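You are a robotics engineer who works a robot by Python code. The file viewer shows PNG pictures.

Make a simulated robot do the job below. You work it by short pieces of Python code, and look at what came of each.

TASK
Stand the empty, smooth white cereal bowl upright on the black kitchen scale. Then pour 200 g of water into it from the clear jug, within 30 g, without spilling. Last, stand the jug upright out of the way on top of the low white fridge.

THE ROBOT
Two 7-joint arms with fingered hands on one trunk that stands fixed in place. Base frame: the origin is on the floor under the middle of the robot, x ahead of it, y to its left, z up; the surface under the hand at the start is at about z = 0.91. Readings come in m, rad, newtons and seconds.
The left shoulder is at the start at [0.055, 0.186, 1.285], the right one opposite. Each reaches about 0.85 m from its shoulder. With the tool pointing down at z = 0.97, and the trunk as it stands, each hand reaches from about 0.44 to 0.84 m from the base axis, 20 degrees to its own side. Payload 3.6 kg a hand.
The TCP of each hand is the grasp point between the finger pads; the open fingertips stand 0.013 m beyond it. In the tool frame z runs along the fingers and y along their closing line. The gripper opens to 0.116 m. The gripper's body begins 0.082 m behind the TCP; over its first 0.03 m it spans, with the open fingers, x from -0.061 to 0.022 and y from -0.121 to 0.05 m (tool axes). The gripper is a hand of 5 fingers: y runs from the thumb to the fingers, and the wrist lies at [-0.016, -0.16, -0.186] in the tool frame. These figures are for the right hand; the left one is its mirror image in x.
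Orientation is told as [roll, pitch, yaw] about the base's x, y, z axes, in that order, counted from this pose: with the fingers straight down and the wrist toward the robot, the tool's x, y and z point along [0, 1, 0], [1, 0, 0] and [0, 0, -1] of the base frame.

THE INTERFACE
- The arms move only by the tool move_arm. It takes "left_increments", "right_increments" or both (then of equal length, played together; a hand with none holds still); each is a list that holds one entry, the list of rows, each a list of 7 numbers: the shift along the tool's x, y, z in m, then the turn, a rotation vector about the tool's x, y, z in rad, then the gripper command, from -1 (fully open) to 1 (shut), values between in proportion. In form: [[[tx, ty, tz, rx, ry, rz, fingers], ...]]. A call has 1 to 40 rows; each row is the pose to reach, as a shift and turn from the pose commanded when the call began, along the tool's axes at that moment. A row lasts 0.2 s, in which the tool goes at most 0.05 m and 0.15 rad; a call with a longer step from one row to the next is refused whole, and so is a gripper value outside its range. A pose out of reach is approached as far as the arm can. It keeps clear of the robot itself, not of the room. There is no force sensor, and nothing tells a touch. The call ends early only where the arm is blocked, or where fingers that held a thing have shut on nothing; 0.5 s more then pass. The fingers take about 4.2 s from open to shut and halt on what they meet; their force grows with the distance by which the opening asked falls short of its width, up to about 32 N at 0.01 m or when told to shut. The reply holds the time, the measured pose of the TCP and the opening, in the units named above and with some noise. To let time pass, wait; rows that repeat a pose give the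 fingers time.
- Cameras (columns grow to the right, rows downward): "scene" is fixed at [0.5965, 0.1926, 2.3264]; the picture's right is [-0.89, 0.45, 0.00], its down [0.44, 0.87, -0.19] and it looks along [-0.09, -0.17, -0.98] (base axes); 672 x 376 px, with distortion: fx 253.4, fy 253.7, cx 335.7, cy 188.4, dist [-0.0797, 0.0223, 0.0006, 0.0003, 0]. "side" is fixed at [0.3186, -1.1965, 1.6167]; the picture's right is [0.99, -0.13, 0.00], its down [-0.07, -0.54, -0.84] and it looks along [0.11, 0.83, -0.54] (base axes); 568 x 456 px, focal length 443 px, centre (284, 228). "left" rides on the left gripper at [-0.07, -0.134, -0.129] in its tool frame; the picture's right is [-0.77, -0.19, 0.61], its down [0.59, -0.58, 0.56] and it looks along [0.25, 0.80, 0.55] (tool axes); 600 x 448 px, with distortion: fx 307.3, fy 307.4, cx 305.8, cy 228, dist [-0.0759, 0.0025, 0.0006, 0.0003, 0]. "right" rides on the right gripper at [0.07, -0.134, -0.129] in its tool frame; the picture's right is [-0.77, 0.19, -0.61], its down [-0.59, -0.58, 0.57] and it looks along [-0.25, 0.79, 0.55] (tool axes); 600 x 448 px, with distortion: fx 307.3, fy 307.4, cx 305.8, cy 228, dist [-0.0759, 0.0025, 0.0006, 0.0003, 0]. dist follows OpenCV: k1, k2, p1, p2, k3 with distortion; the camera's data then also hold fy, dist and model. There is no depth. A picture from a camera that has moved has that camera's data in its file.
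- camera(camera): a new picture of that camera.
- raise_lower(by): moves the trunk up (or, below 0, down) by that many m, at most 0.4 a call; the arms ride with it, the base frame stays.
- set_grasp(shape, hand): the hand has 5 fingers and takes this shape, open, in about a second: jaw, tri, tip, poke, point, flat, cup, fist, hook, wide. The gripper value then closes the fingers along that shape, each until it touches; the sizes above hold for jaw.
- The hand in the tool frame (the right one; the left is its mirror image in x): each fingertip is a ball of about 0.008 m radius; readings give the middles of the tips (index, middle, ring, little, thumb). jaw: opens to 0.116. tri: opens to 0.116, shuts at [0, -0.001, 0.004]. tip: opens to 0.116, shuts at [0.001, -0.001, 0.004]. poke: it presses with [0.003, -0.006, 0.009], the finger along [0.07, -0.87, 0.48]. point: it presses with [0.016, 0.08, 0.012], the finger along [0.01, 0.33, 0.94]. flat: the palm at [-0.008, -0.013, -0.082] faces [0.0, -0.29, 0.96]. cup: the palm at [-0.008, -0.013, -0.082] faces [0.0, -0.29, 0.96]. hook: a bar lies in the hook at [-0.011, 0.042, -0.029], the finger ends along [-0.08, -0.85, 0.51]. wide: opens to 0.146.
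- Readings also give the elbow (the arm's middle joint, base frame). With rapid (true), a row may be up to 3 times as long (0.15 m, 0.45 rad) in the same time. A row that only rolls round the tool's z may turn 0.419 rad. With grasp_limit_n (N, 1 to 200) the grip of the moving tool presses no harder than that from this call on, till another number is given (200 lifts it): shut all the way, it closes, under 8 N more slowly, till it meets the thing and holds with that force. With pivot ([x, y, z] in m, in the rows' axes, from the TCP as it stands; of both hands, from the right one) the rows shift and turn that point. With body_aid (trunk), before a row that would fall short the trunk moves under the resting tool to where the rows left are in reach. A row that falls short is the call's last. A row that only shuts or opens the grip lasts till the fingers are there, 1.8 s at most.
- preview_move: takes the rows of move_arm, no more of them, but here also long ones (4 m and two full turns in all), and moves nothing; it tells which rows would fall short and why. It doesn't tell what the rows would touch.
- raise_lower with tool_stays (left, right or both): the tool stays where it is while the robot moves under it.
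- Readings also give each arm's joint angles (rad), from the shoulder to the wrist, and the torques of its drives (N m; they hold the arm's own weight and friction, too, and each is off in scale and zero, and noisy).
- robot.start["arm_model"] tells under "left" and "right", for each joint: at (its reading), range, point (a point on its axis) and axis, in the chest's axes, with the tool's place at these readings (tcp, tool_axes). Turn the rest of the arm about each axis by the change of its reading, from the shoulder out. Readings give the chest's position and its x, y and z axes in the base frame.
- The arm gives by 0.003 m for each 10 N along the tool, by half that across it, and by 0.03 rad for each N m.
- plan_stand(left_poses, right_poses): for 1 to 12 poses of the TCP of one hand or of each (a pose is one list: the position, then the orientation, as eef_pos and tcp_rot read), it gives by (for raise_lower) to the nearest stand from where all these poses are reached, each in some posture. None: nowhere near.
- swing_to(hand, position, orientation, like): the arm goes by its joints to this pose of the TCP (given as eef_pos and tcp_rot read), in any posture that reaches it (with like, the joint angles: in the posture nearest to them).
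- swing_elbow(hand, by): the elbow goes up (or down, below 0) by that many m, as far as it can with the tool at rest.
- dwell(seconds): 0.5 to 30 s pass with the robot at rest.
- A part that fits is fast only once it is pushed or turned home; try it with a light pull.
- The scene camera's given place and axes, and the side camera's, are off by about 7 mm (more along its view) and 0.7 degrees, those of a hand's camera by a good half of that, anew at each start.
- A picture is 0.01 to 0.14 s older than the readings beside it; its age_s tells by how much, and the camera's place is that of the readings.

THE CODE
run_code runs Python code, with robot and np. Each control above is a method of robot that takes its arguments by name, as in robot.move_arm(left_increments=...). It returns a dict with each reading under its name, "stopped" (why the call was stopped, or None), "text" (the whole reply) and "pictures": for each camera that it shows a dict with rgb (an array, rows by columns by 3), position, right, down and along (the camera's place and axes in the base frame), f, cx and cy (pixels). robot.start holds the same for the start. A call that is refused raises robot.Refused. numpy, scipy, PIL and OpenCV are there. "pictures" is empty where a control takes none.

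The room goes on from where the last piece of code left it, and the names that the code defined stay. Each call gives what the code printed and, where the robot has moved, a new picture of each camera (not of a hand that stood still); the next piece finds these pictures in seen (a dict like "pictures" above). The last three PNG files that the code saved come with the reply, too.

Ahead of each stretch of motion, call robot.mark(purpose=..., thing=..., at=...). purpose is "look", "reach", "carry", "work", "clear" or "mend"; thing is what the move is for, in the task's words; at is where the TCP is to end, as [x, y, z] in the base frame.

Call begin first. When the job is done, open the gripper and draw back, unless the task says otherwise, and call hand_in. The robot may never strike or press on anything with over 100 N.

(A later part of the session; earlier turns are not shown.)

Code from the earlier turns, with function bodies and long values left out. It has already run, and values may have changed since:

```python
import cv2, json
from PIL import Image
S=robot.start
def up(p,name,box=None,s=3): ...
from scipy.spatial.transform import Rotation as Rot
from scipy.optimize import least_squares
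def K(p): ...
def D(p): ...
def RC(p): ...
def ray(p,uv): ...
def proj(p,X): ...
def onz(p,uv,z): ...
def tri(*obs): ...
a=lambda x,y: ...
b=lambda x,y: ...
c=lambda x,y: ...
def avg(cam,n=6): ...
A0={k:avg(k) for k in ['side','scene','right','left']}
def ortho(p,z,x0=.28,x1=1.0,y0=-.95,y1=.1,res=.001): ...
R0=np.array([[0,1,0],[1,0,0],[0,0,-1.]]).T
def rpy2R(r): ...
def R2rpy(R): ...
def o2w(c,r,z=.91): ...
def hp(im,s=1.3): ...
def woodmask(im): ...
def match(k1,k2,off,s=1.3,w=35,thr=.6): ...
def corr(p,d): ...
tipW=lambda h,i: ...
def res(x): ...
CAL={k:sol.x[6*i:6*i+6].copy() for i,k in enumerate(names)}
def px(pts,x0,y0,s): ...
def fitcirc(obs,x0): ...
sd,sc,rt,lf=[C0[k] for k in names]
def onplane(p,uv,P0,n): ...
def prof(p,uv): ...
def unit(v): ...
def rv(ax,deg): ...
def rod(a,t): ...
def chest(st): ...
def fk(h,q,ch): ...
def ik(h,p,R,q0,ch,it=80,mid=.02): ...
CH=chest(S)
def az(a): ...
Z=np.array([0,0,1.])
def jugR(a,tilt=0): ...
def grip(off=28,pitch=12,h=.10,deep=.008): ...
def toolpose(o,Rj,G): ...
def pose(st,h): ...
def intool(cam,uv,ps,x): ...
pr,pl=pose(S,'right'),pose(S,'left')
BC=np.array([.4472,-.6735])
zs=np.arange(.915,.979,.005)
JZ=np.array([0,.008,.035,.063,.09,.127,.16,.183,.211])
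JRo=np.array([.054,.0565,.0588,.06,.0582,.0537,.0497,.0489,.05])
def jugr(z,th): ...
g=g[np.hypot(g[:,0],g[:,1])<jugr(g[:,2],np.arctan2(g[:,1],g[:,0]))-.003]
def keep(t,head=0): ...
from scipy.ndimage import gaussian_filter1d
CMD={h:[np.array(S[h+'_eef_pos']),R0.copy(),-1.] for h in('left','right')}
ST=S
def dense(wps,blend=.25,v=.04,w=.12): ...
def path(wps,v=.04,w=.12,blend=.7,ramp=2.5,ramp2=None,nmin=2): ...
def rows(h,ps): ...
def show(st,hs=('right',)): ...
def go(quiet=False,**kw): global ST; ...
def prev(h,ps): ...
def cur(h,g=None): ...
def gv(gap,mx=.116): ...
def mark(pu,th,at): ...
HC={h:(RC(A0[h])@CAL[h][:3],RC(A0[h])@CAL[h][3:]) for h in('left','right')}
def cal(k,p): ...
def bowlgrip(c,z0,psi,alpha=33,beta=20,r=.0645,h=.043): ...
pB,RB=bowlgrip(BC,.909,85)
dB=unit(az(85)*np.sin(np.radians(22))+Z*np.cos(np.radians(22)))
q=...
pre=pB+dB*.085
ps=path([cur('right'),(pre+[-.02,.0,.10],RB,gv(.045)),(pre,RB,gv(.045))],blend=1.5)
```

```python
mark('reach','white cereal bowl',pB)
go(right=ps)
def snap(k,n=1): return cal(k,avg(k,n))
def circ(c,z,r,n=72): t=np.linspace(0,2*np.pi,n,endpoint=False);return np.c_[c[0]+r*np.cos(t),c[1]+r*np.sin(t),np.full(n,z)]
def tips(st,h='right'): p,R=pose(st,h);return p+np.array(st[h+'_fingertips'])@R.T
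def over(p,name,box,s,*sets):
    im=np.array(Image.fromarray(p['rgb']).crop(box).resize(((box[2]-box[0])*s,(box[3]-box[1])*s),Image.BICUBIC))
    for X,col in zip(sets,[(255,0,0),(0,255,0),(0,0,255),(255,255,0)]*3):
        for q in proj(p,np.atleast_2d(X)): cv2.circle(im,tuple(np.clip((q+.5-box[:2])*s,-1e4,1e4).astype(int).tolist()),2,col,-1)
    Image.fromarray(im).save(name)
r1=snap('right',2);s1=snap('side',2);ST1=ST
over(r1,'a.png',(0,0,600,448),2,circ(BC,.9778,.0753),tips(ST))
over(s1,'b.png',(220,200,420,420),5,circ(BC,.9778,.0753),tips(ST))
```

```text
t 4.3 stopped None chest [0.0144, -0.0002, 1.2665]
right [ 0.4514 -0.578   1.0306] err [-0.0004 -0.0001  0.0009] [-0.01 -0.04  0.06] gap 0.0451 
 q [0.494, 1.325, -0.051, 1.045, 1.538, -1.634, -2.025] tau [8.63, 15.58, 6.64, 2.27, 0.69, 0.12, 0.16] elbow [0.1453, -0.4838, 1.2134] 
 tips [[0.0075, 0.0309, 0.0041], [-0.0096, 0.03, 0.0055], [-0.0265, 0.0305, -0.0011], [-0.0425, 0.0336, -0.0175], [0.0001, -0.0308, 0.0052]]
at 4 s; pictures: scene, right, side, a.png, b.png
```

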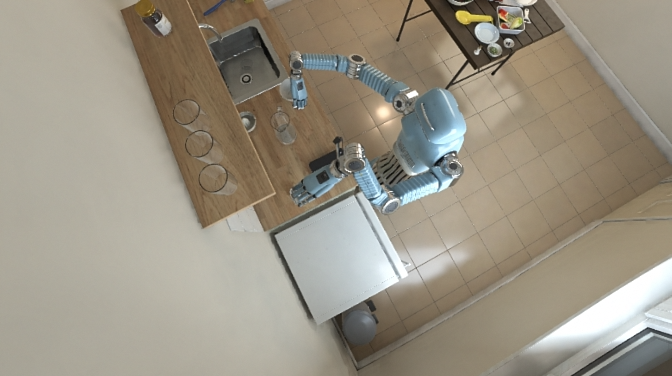

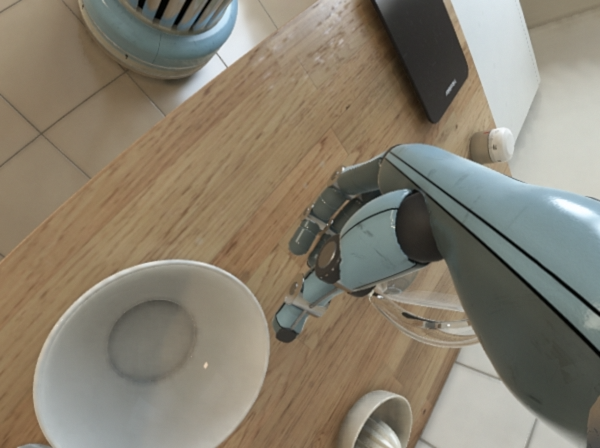

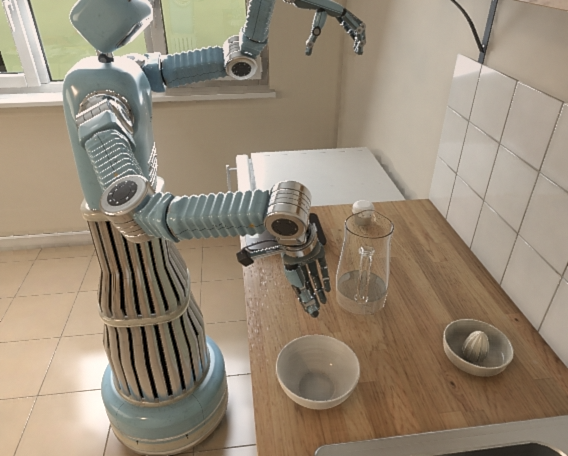

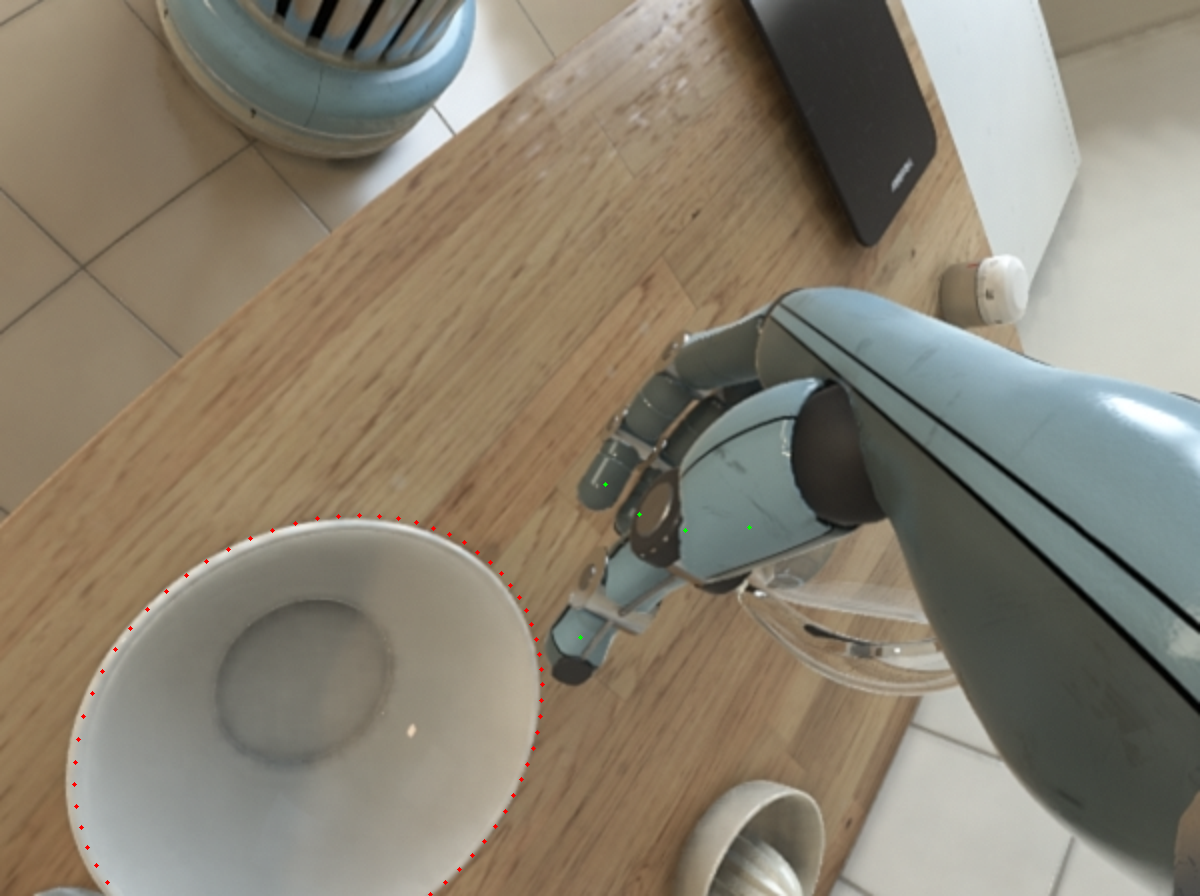

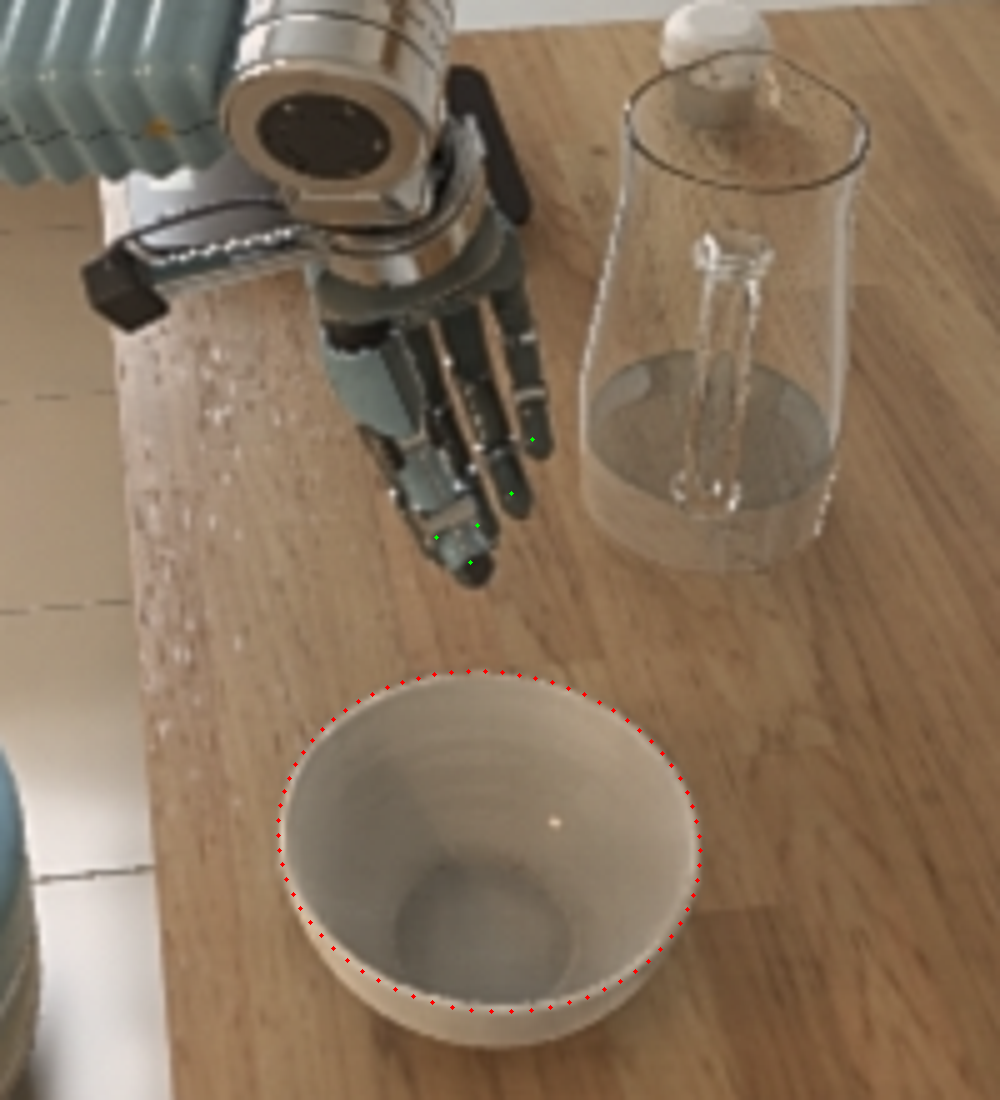

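```python
pB2=pB+[-.0005,-.0005,0]
ps=path([cur('right'),(pB2,RB,gv(.036))],v=.022)
ps+=[(pB2,RB,1.)]*2
go(right=ps)
r2=snap('right',2);s2=snap('side',2);ST2=ST
over(r2,'a.png',(0,0,600,448),2,circ(BC,.9778,.0753),tips(ST))
over(s2,'b.png',(220,200,420,420),5,circ(BC,.9778,.0753),tips(ST))
```

```text
t 9.0 stopped None chest [0.0147, -0.0006, 1.2665]
right [ 0.4473 -0.6107  0.9498] err [-0.0012 -0.0005 -0.0011] [ 0.34  0.02 -0.06] gap 0.0101 
 q [0.529, 1.216, -0.101, 0.78, 1.471, -1.536, -2.255] tau [10.21, 16.97, 6.23, 3.11, 0.66, 0.03, 0.09] elbow [0.1634, -0.473, 1.1882] 
 tips [[0.009, 0.0066, 0.0033], [-0.0094, 0.0067, 0.0042], [-0.0274, 0.0049, -0.0007], [-0.0432, 0.0058, -0.0171], [0.0005, -0.0074, 0.0019]]
at 9 s; pictures: scene, right, side, a.png, b.png
```

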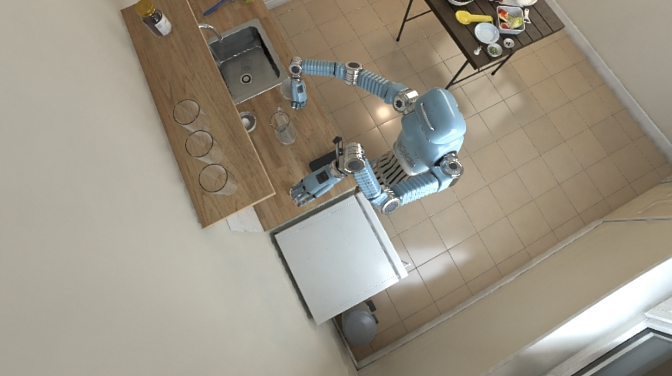

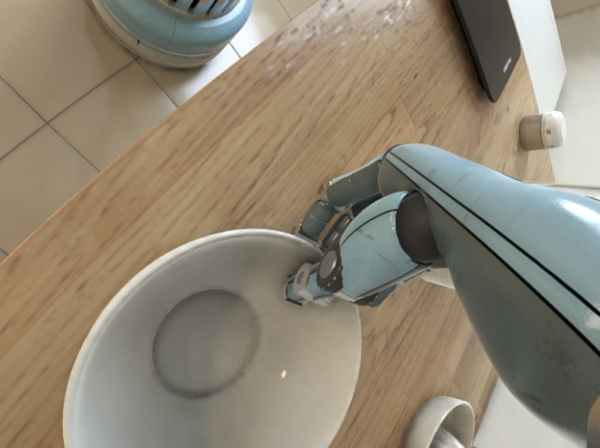

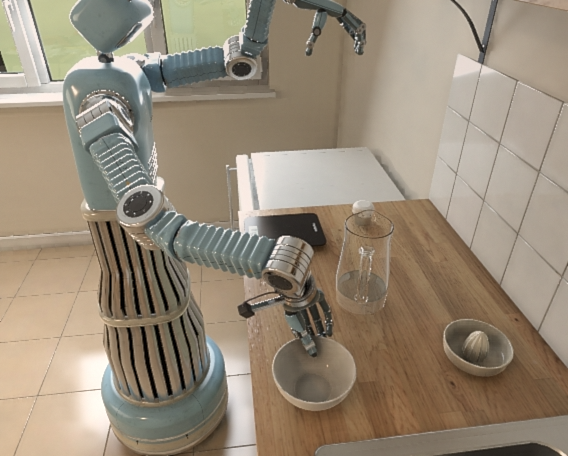

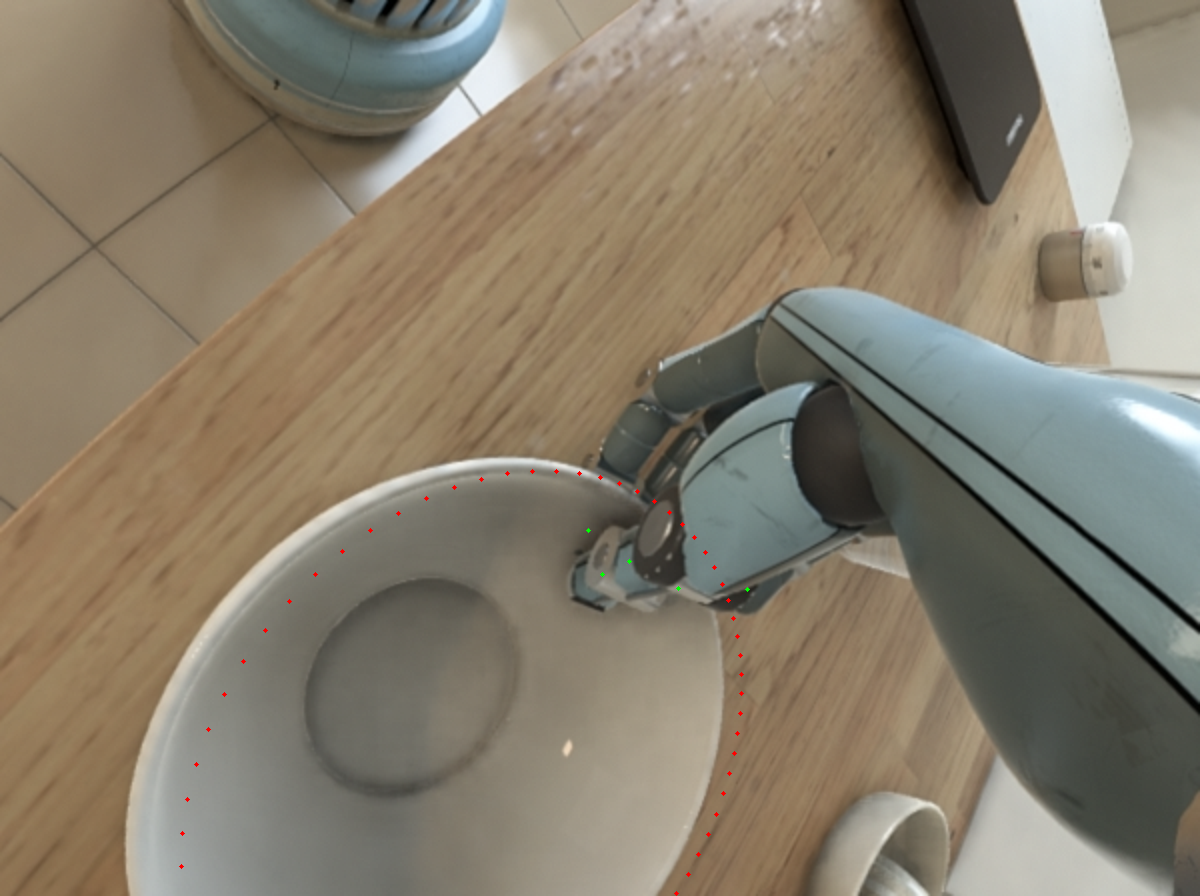

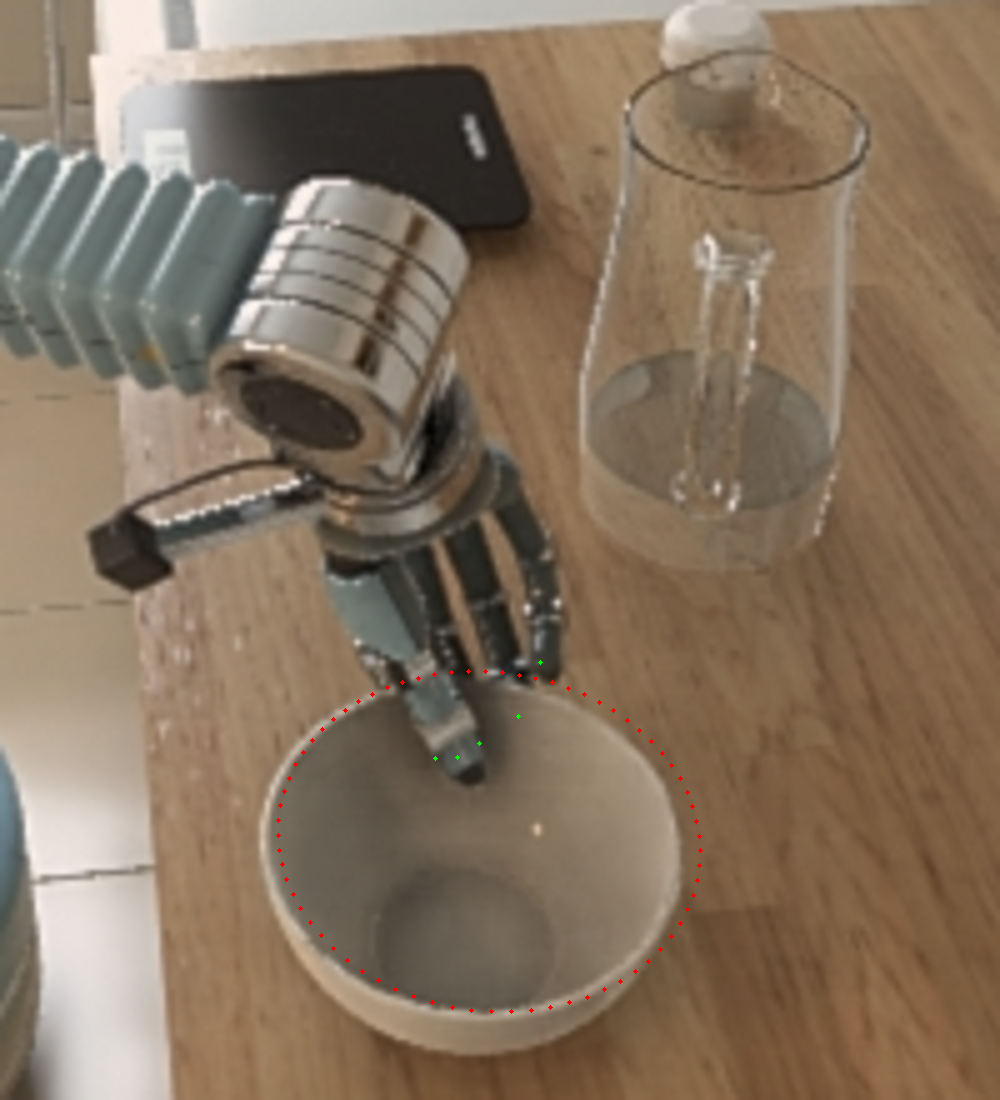

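```python
BT=np.array([.474,-.151])
mark('carry','white cereal bowl',pB2+[BT[0]-.440,BT[1]+.674,.018])
ps=path([cur('right'),(pB2+[0,0,.035],RB,1),(pB2+[-.012,.03,.065],RB,1)],v=.022)
go(right=ps)
r3=snap('right',2);s3=snap('side',2);ST3=ST
over(r3,'a.png',(0,0,600,448),2,tips(ST))
over(s3,'b.png',(220,200,420,420),5,tips(ST))
```

```text
t 10.7 stopped None chest [0.0145, -0.0016, 1.2659]
right [ 0.4351 -0.5811  1.0153] err [-0.0014 -0.0009 -0.0006] [ 0.22 -0.06 -0.12] gap 0.01 
 q [0.375, 1.349, -0.017, 1.105, 1.597, -1.583, -2.025] tau [9.89, 16.62, 7.7, 2.02, 0.59, 0.14, 0.03] elbow [0.1201, -0.4894, 1.2147] 
 tips [[0.009, 0.0066, 0.0033], [-0.01, 0.0054, 0.0029], [-0.028, 0.0037, -0.0019], [-0.0432, 0.0058, -0.0171], [0.0012, -0.0065, 0.0017]]
at 11 s; pictures: scene, right, side, a.png, b.png
```

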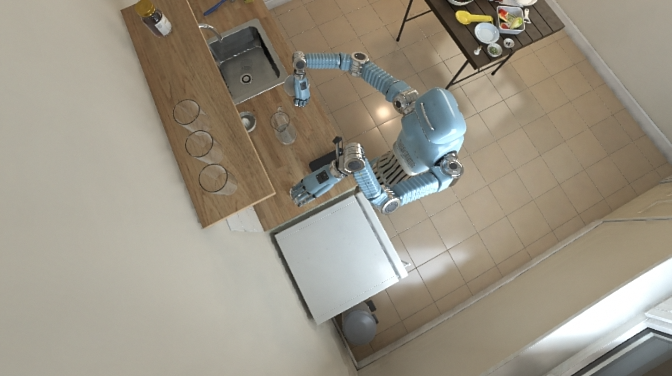

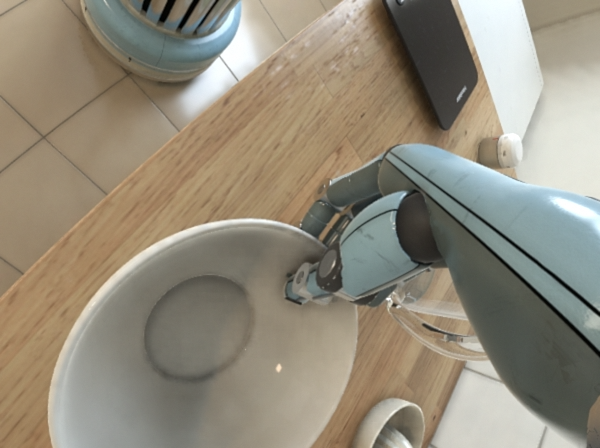

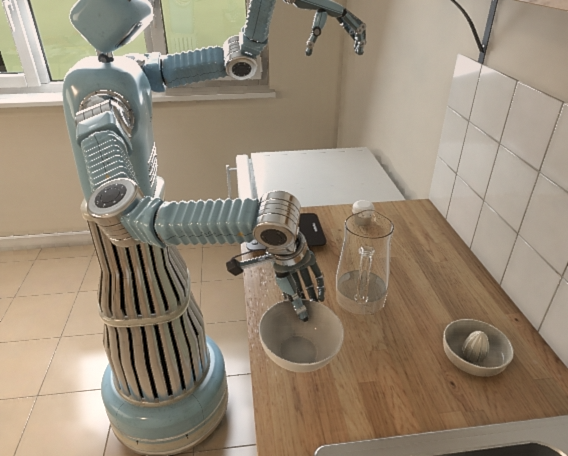

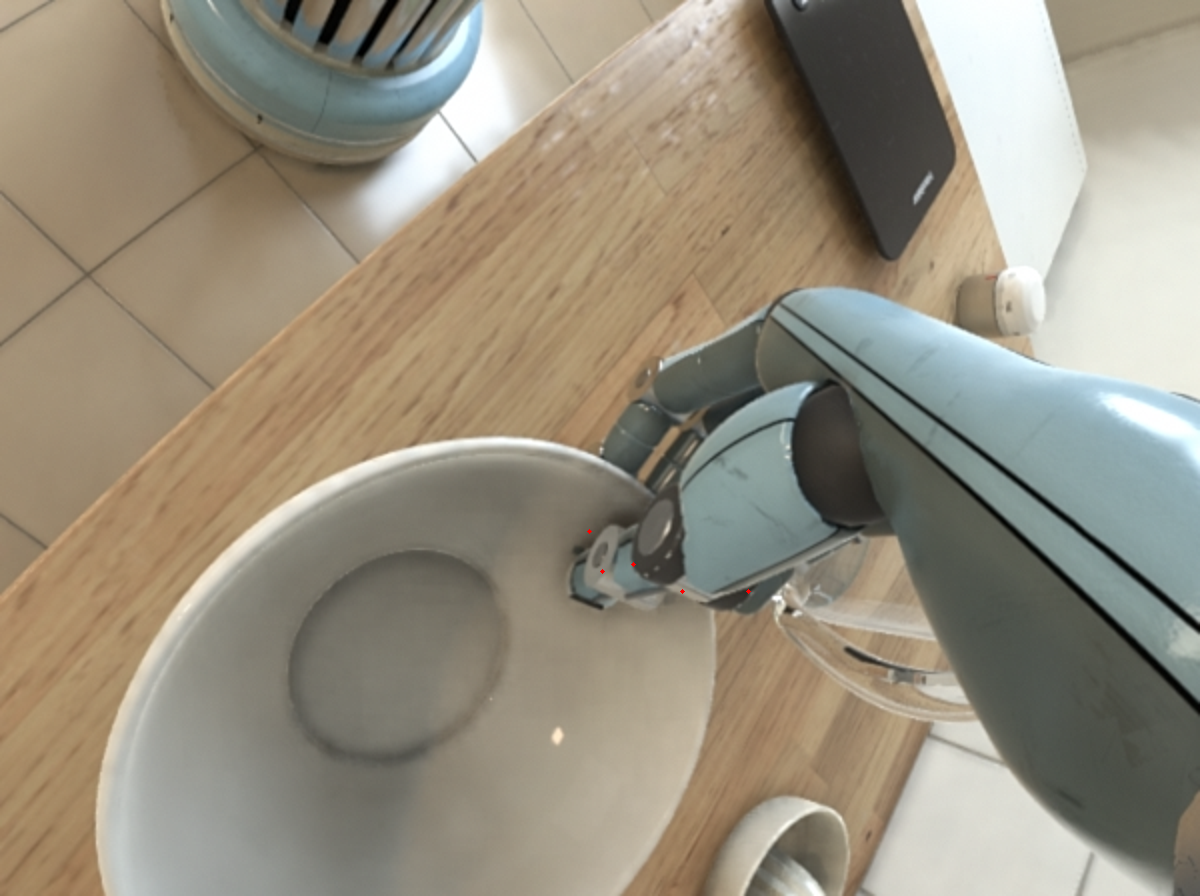

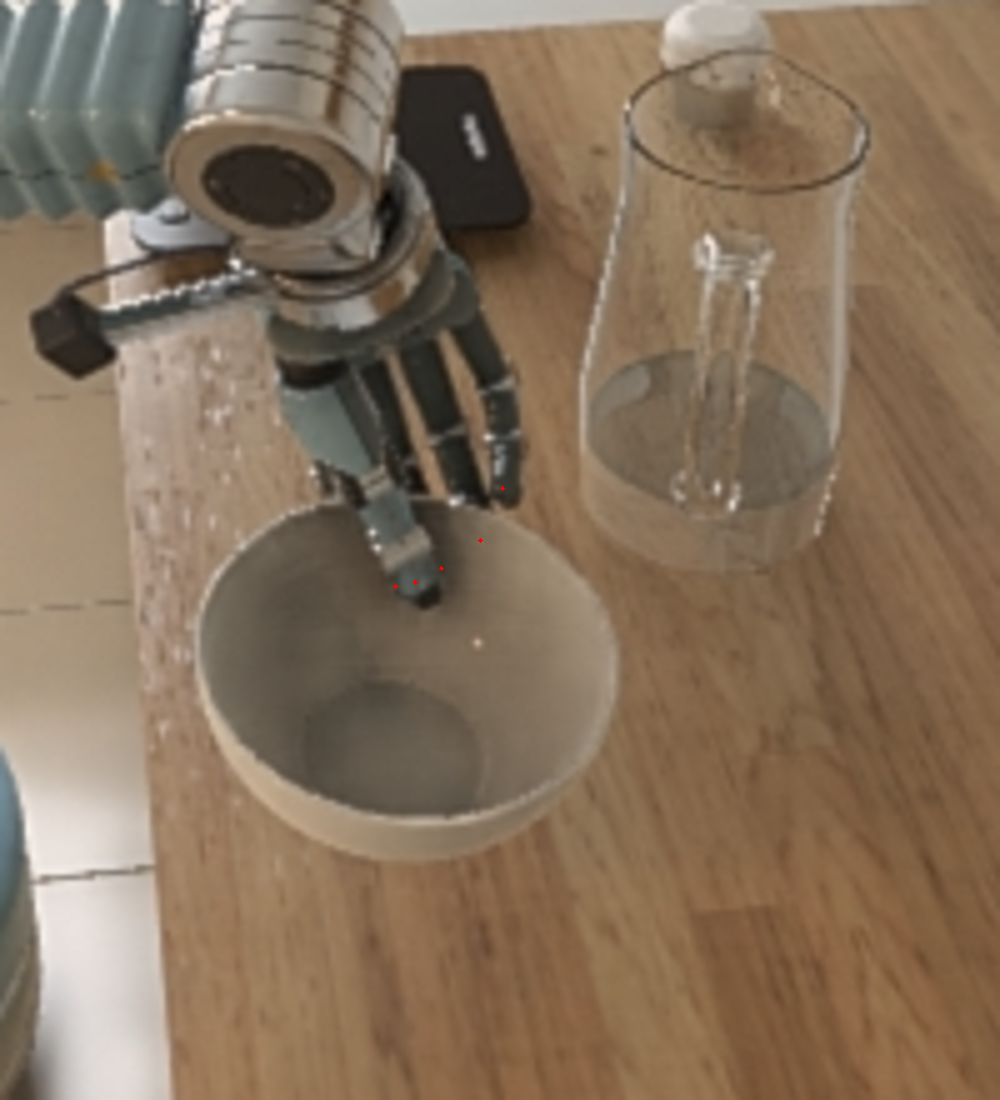

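```python
def fitbowl(rim,floor,x0):
    def f(x):
        n=unit([x[3],x[4],1]);c=x[:3];r=[]
        for p,uv in rim: r+=list(np.linalg.norm(onplane(p,uv,c,n)-c,axis=1)-.0750)
        for p,uv in floor: c2=c-n*.0595;r+=list(.5*(np.linalg.norm(onplane(p,uv,c2,n)-c2,axis=1)-.0335))
        return np.array(r)
    s=least_squares(f,x0);return s.x,np.abs(s.fun).max()
print('on counter',fitbowl([(r1,px([(67,770),(100,660),(200,570),(345,518),(450,540),(515,600),(541,690),(505,805),(430,892),(95,880)],0,0,2)),(sd,px([(80,420),(170,205),(480,93),(755,178),(918,450),(820,665),(520,772),(200,665)],268,325,10))],
   [(r1,px([(217,690),(250,625),(320,600),(390,660),(360,735),(285,764)],0,0,2)),(sd,px([(308,620),(480,472),(662,630)],268,325,10))],[.447,-.67,.98,0,0]))
xb,e=fitbowl([(r3,px([(96,815),(130,680),(200,575),(330,475),(490,436),(600,458),(716,650),(700,760),(630,885)],0,0,2)),(s3,px([(196,640),(230,550),(310,503),(520,525),(590,590),(619,670),(570,775),(420,820),(270,770),(215,705)],220,200,5))],
   [(r3,px([(289,675),(330,590),(425,550),(490,580),(508,635),(465,725),(375,761),(310,730)],0,0,2)),(s3,px([(303,750),(385,682),(482,760)],220,200,5))],[.43,-.64,1.04,0,0])
print(xb,e)
```

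```text
on counter (array([ 0.4463, -0.6749,  0.9791,  0.0032, -0.0019]), np.float64(0.0015157663773284896))
[ 0.4201 -0.645   1.0448  0.0682 -0.0467] 0.0024727002129524833
at 11 s; pictures: none, as the robot has not moved
```

```python
def align(a_,b_):
    ax=np.cross(a_,b_);return Rot.from_rotvec(unit(ax)*np.arctan2(np.linalg.norm(ax),a_@b_)).as_matrix()
pm,Rm=pose(ST3,'right')
Rl=align(unit([xb[3],xb[4],1]),Z)
offB=Rl@(pm-xb[:3]);RB2=Rl@Rm
bw=lambda x,y,zb:(np.array([x,y,zb+.070])+offB,RB2,1)
ps=path([cur('right'),bw(.405,-.50,.985),bw(.412,-.34,.985),bw(BT[0],BT[1]-.01,.972),bw(BT[0],BT[1],.942)],v=.038,blend=1.1,ramp2=4)
print(len(ps))
go(right=ps)
r4=snap('right',2);s4=snap('side',2);ST4=ST
over(r4,'a.png',(0,0,600,448),2,circ(BT,1.012,.075),circ(BT,.9525,.0335))
over(s4,'b.png',(220,120,380,280),6,circ(BT,1.012,.075),tips(ST))
```

```text
17
t 14.4 stopped None chest [0.0155, -0.0005, 1.2659]
right [ 0.4915 -0.0875  0.9805] err [ 0.0004  0.001  -0.0001] [ 0.    0.18 -0.18] gap 0.0097 
 q [0.871, 0.717, -0.71, 1.948, 0.967, -1.578, -0.628] tau [14.04, 4.85, 8.41, 3.33, -0.49, 0.61, 0.02] elbow [0.279, -0.3445, 1.1278] 
 tips [[0.0075, 0.0064, 0.0043], [-0.01, 0.0054, 0.0029], [-0.0266, 0.0021, -0.0012], [-0.0432, 0.0058, -0.0171], [0.0001, -0.007, 0.0019]]
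at 14 s; pictures: scene, right, side, a.png, b.png
```

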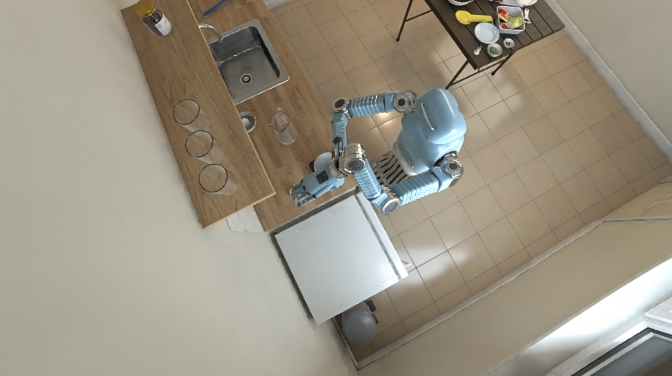

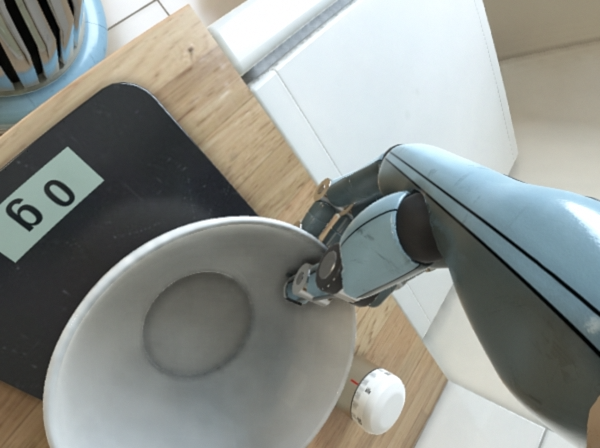

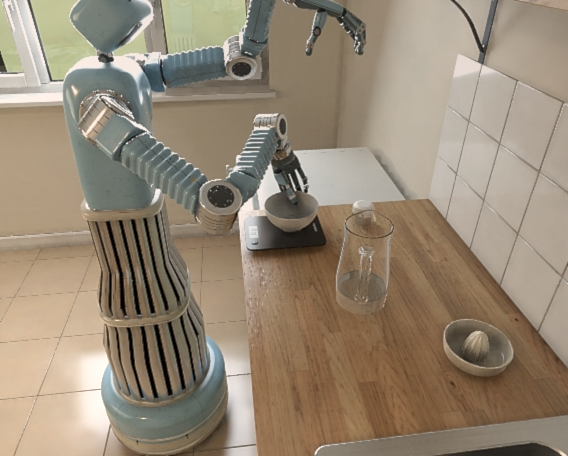

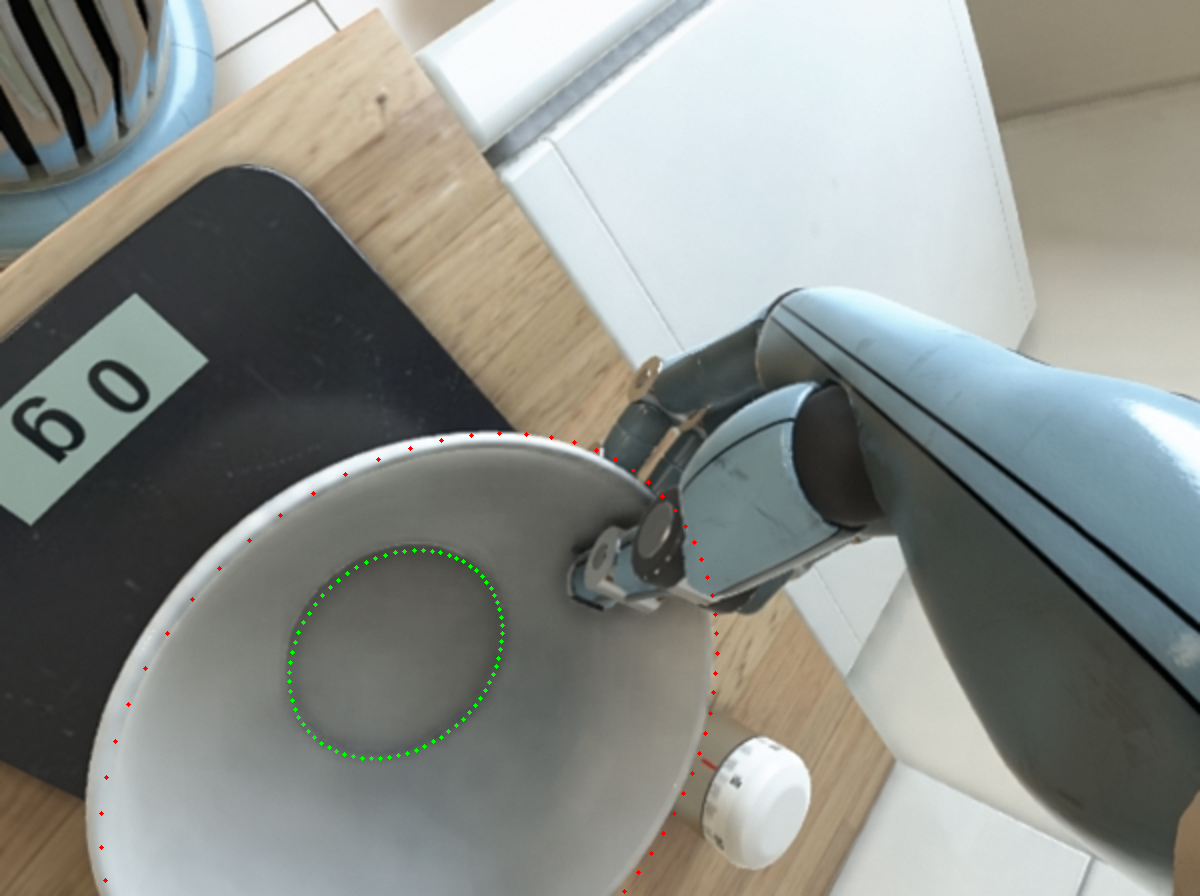

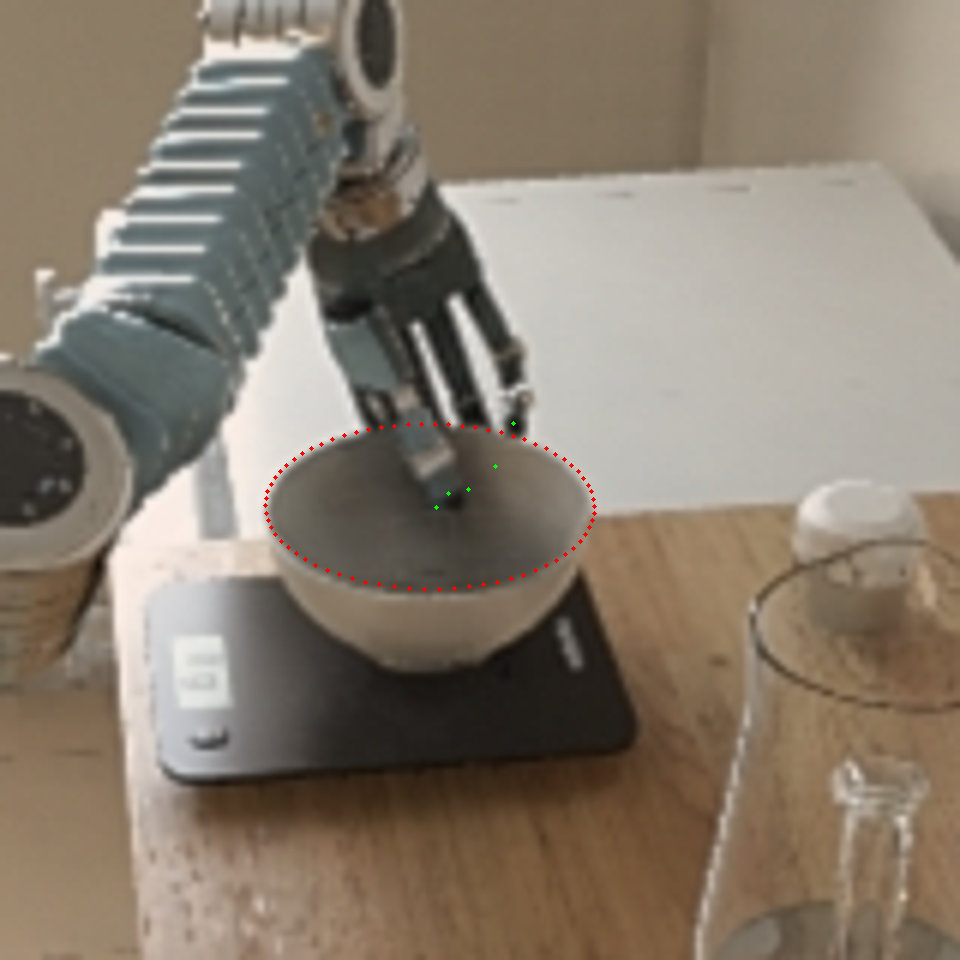

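```python
print(tri((r4,px([137,293],0,0,2)),(s4,px([173,636],220,120,6))),tri((r4,px([208,360],0,0,2)),(s4,px([224,635],220,120,6))),tri((r4,px([31,526],0,0,2)),(s4,px([233,706],220,120,6))),sep='\n')
print('fridge corner',tri((r4,px([1037,305],0,0,2)),(r1,px([1081,160],0,0,2)),(sd,np.array(a(586,68))),(sc,np.array(b(591,1099)))))
print('counter corners',onz(r4,px([(378,8),(897,760)],0,0,2),.909))
ps=path([cur('right'),bw(BT[0],BT[1],.926)],v=.006,ramp=1.5,ramp2=2.5)
go(right=ps)
```

```text
(array([ 0.3545, -0.1227,  0.9313]), [array([0.6, 0.6]), array([-0.1, -0. ])])
(array([ 0.3783, -0.1229,  0.9299]), [array([1.2, 1.1]), array([-0.3,  0. ])])
(array([ 0.3784, -0.183 ,  0.9296]), [array([0.6, 0.4]), array([-0.1,  0. ])])
fridge corner (array([0.9143, 0.5862, 0.8494]), [array([ 0.1, -0.4]), array([-0.4,  0.7]), array([ 0. , -0.3]), array([ 0.1, -0.1])])
counter corners [[ 0.3279 -0.0021  0.909 ]
 [ 0.9554  0.0004  0.909 ]]
t 16.4 stopped None chest [0.0155, -0.0003, 1.2659]
right [ 0.4902 -0.0873  0.9649] err [-0.0009  0.0012  0.0003] [-0.11  0.24 -0.16] gap 0.0096 
 q [0.848, 0.71, -0.731, 1.936, 0.939, -1.548, -0.637] tau [13.03, 3.69, 7.29, 3.33, -0.36, 0.4, 0.16] elbow [0.2765, -0.3474, 1.1213] 
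 tips [[0.0078, 0.0052, 0.0047], [-0.01, 0.0054, 0.0029], [-0.0266, 0.0021, -0.0012], [-0.0432, 0.0058, -0.0171], [-0.0004, -0.008, 0.0012]]
at 16 s; pictures: scene, right, side
```

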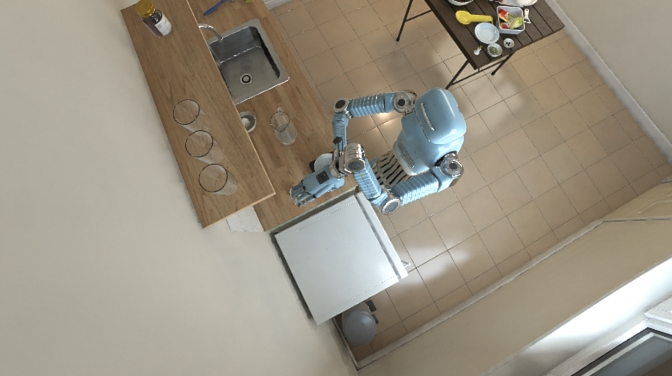

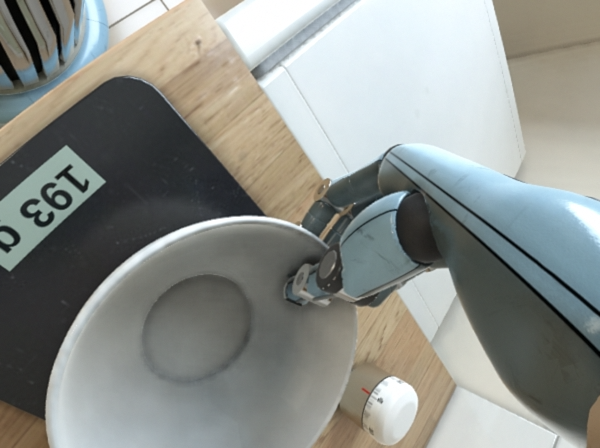

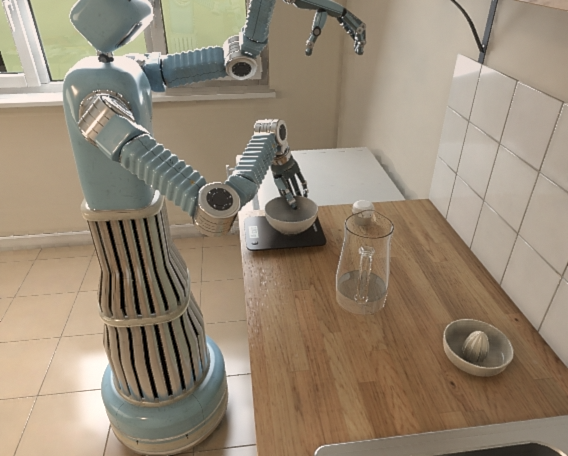

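```python
p0=CMD['right'][0];dU=unit(az(76)*np.sin(np.radians(15))+Z*np.cos(np.radians(15)))
mark('clear','white cereal bowl',p0+dU*.10)
ps=[(p0,RB2,gv(.036))]+path([(p0,RB2,gv(.036)),(p0+dU*.05,RB2,gv(.04)),(p0+dU*.10,RB2,gv(.06))],v=.028)
go(right=ps)
r5=snap('right',2);s5=snap('side',2);ST5=ST
over(r5,'a.png',(0,0,600,448),2,circ(BT,.997,.075),circ(BT,.9375,.0335))
over(s5,'b.png',(220,120,380,280),6,circ(BT,.997,.075),tips(ST))
```

```text
t 19.5 stopped None chest [0.0154, -0.0004, 1.2654]
right [ 0.4975 -0.0627  1.0625] err [0.0001 0.0007 0.0013] [-0.17  0.2  -0.01] gap 0.0573 
 q [1.054, 0.66, -0.644, 1.92, 1.08, -1.744, -0.564] tau [14.33, 3.32, 7.32, 1.68, -0.33, 0.53, 0.14] elbow [0.3192, -0.3158, 1.1678] 
 tips [[0.0092, 0.0375, 0.0041], [-0.01, 0.0373, 0.0032], [-0.0265, 0.0387, -0.0004], [-0.0433, 0.0409, -0.0158], [0.0, -0.0366, 0.0045]]
at 20 s; pictures: scene, right, side, a.png, b.png
```

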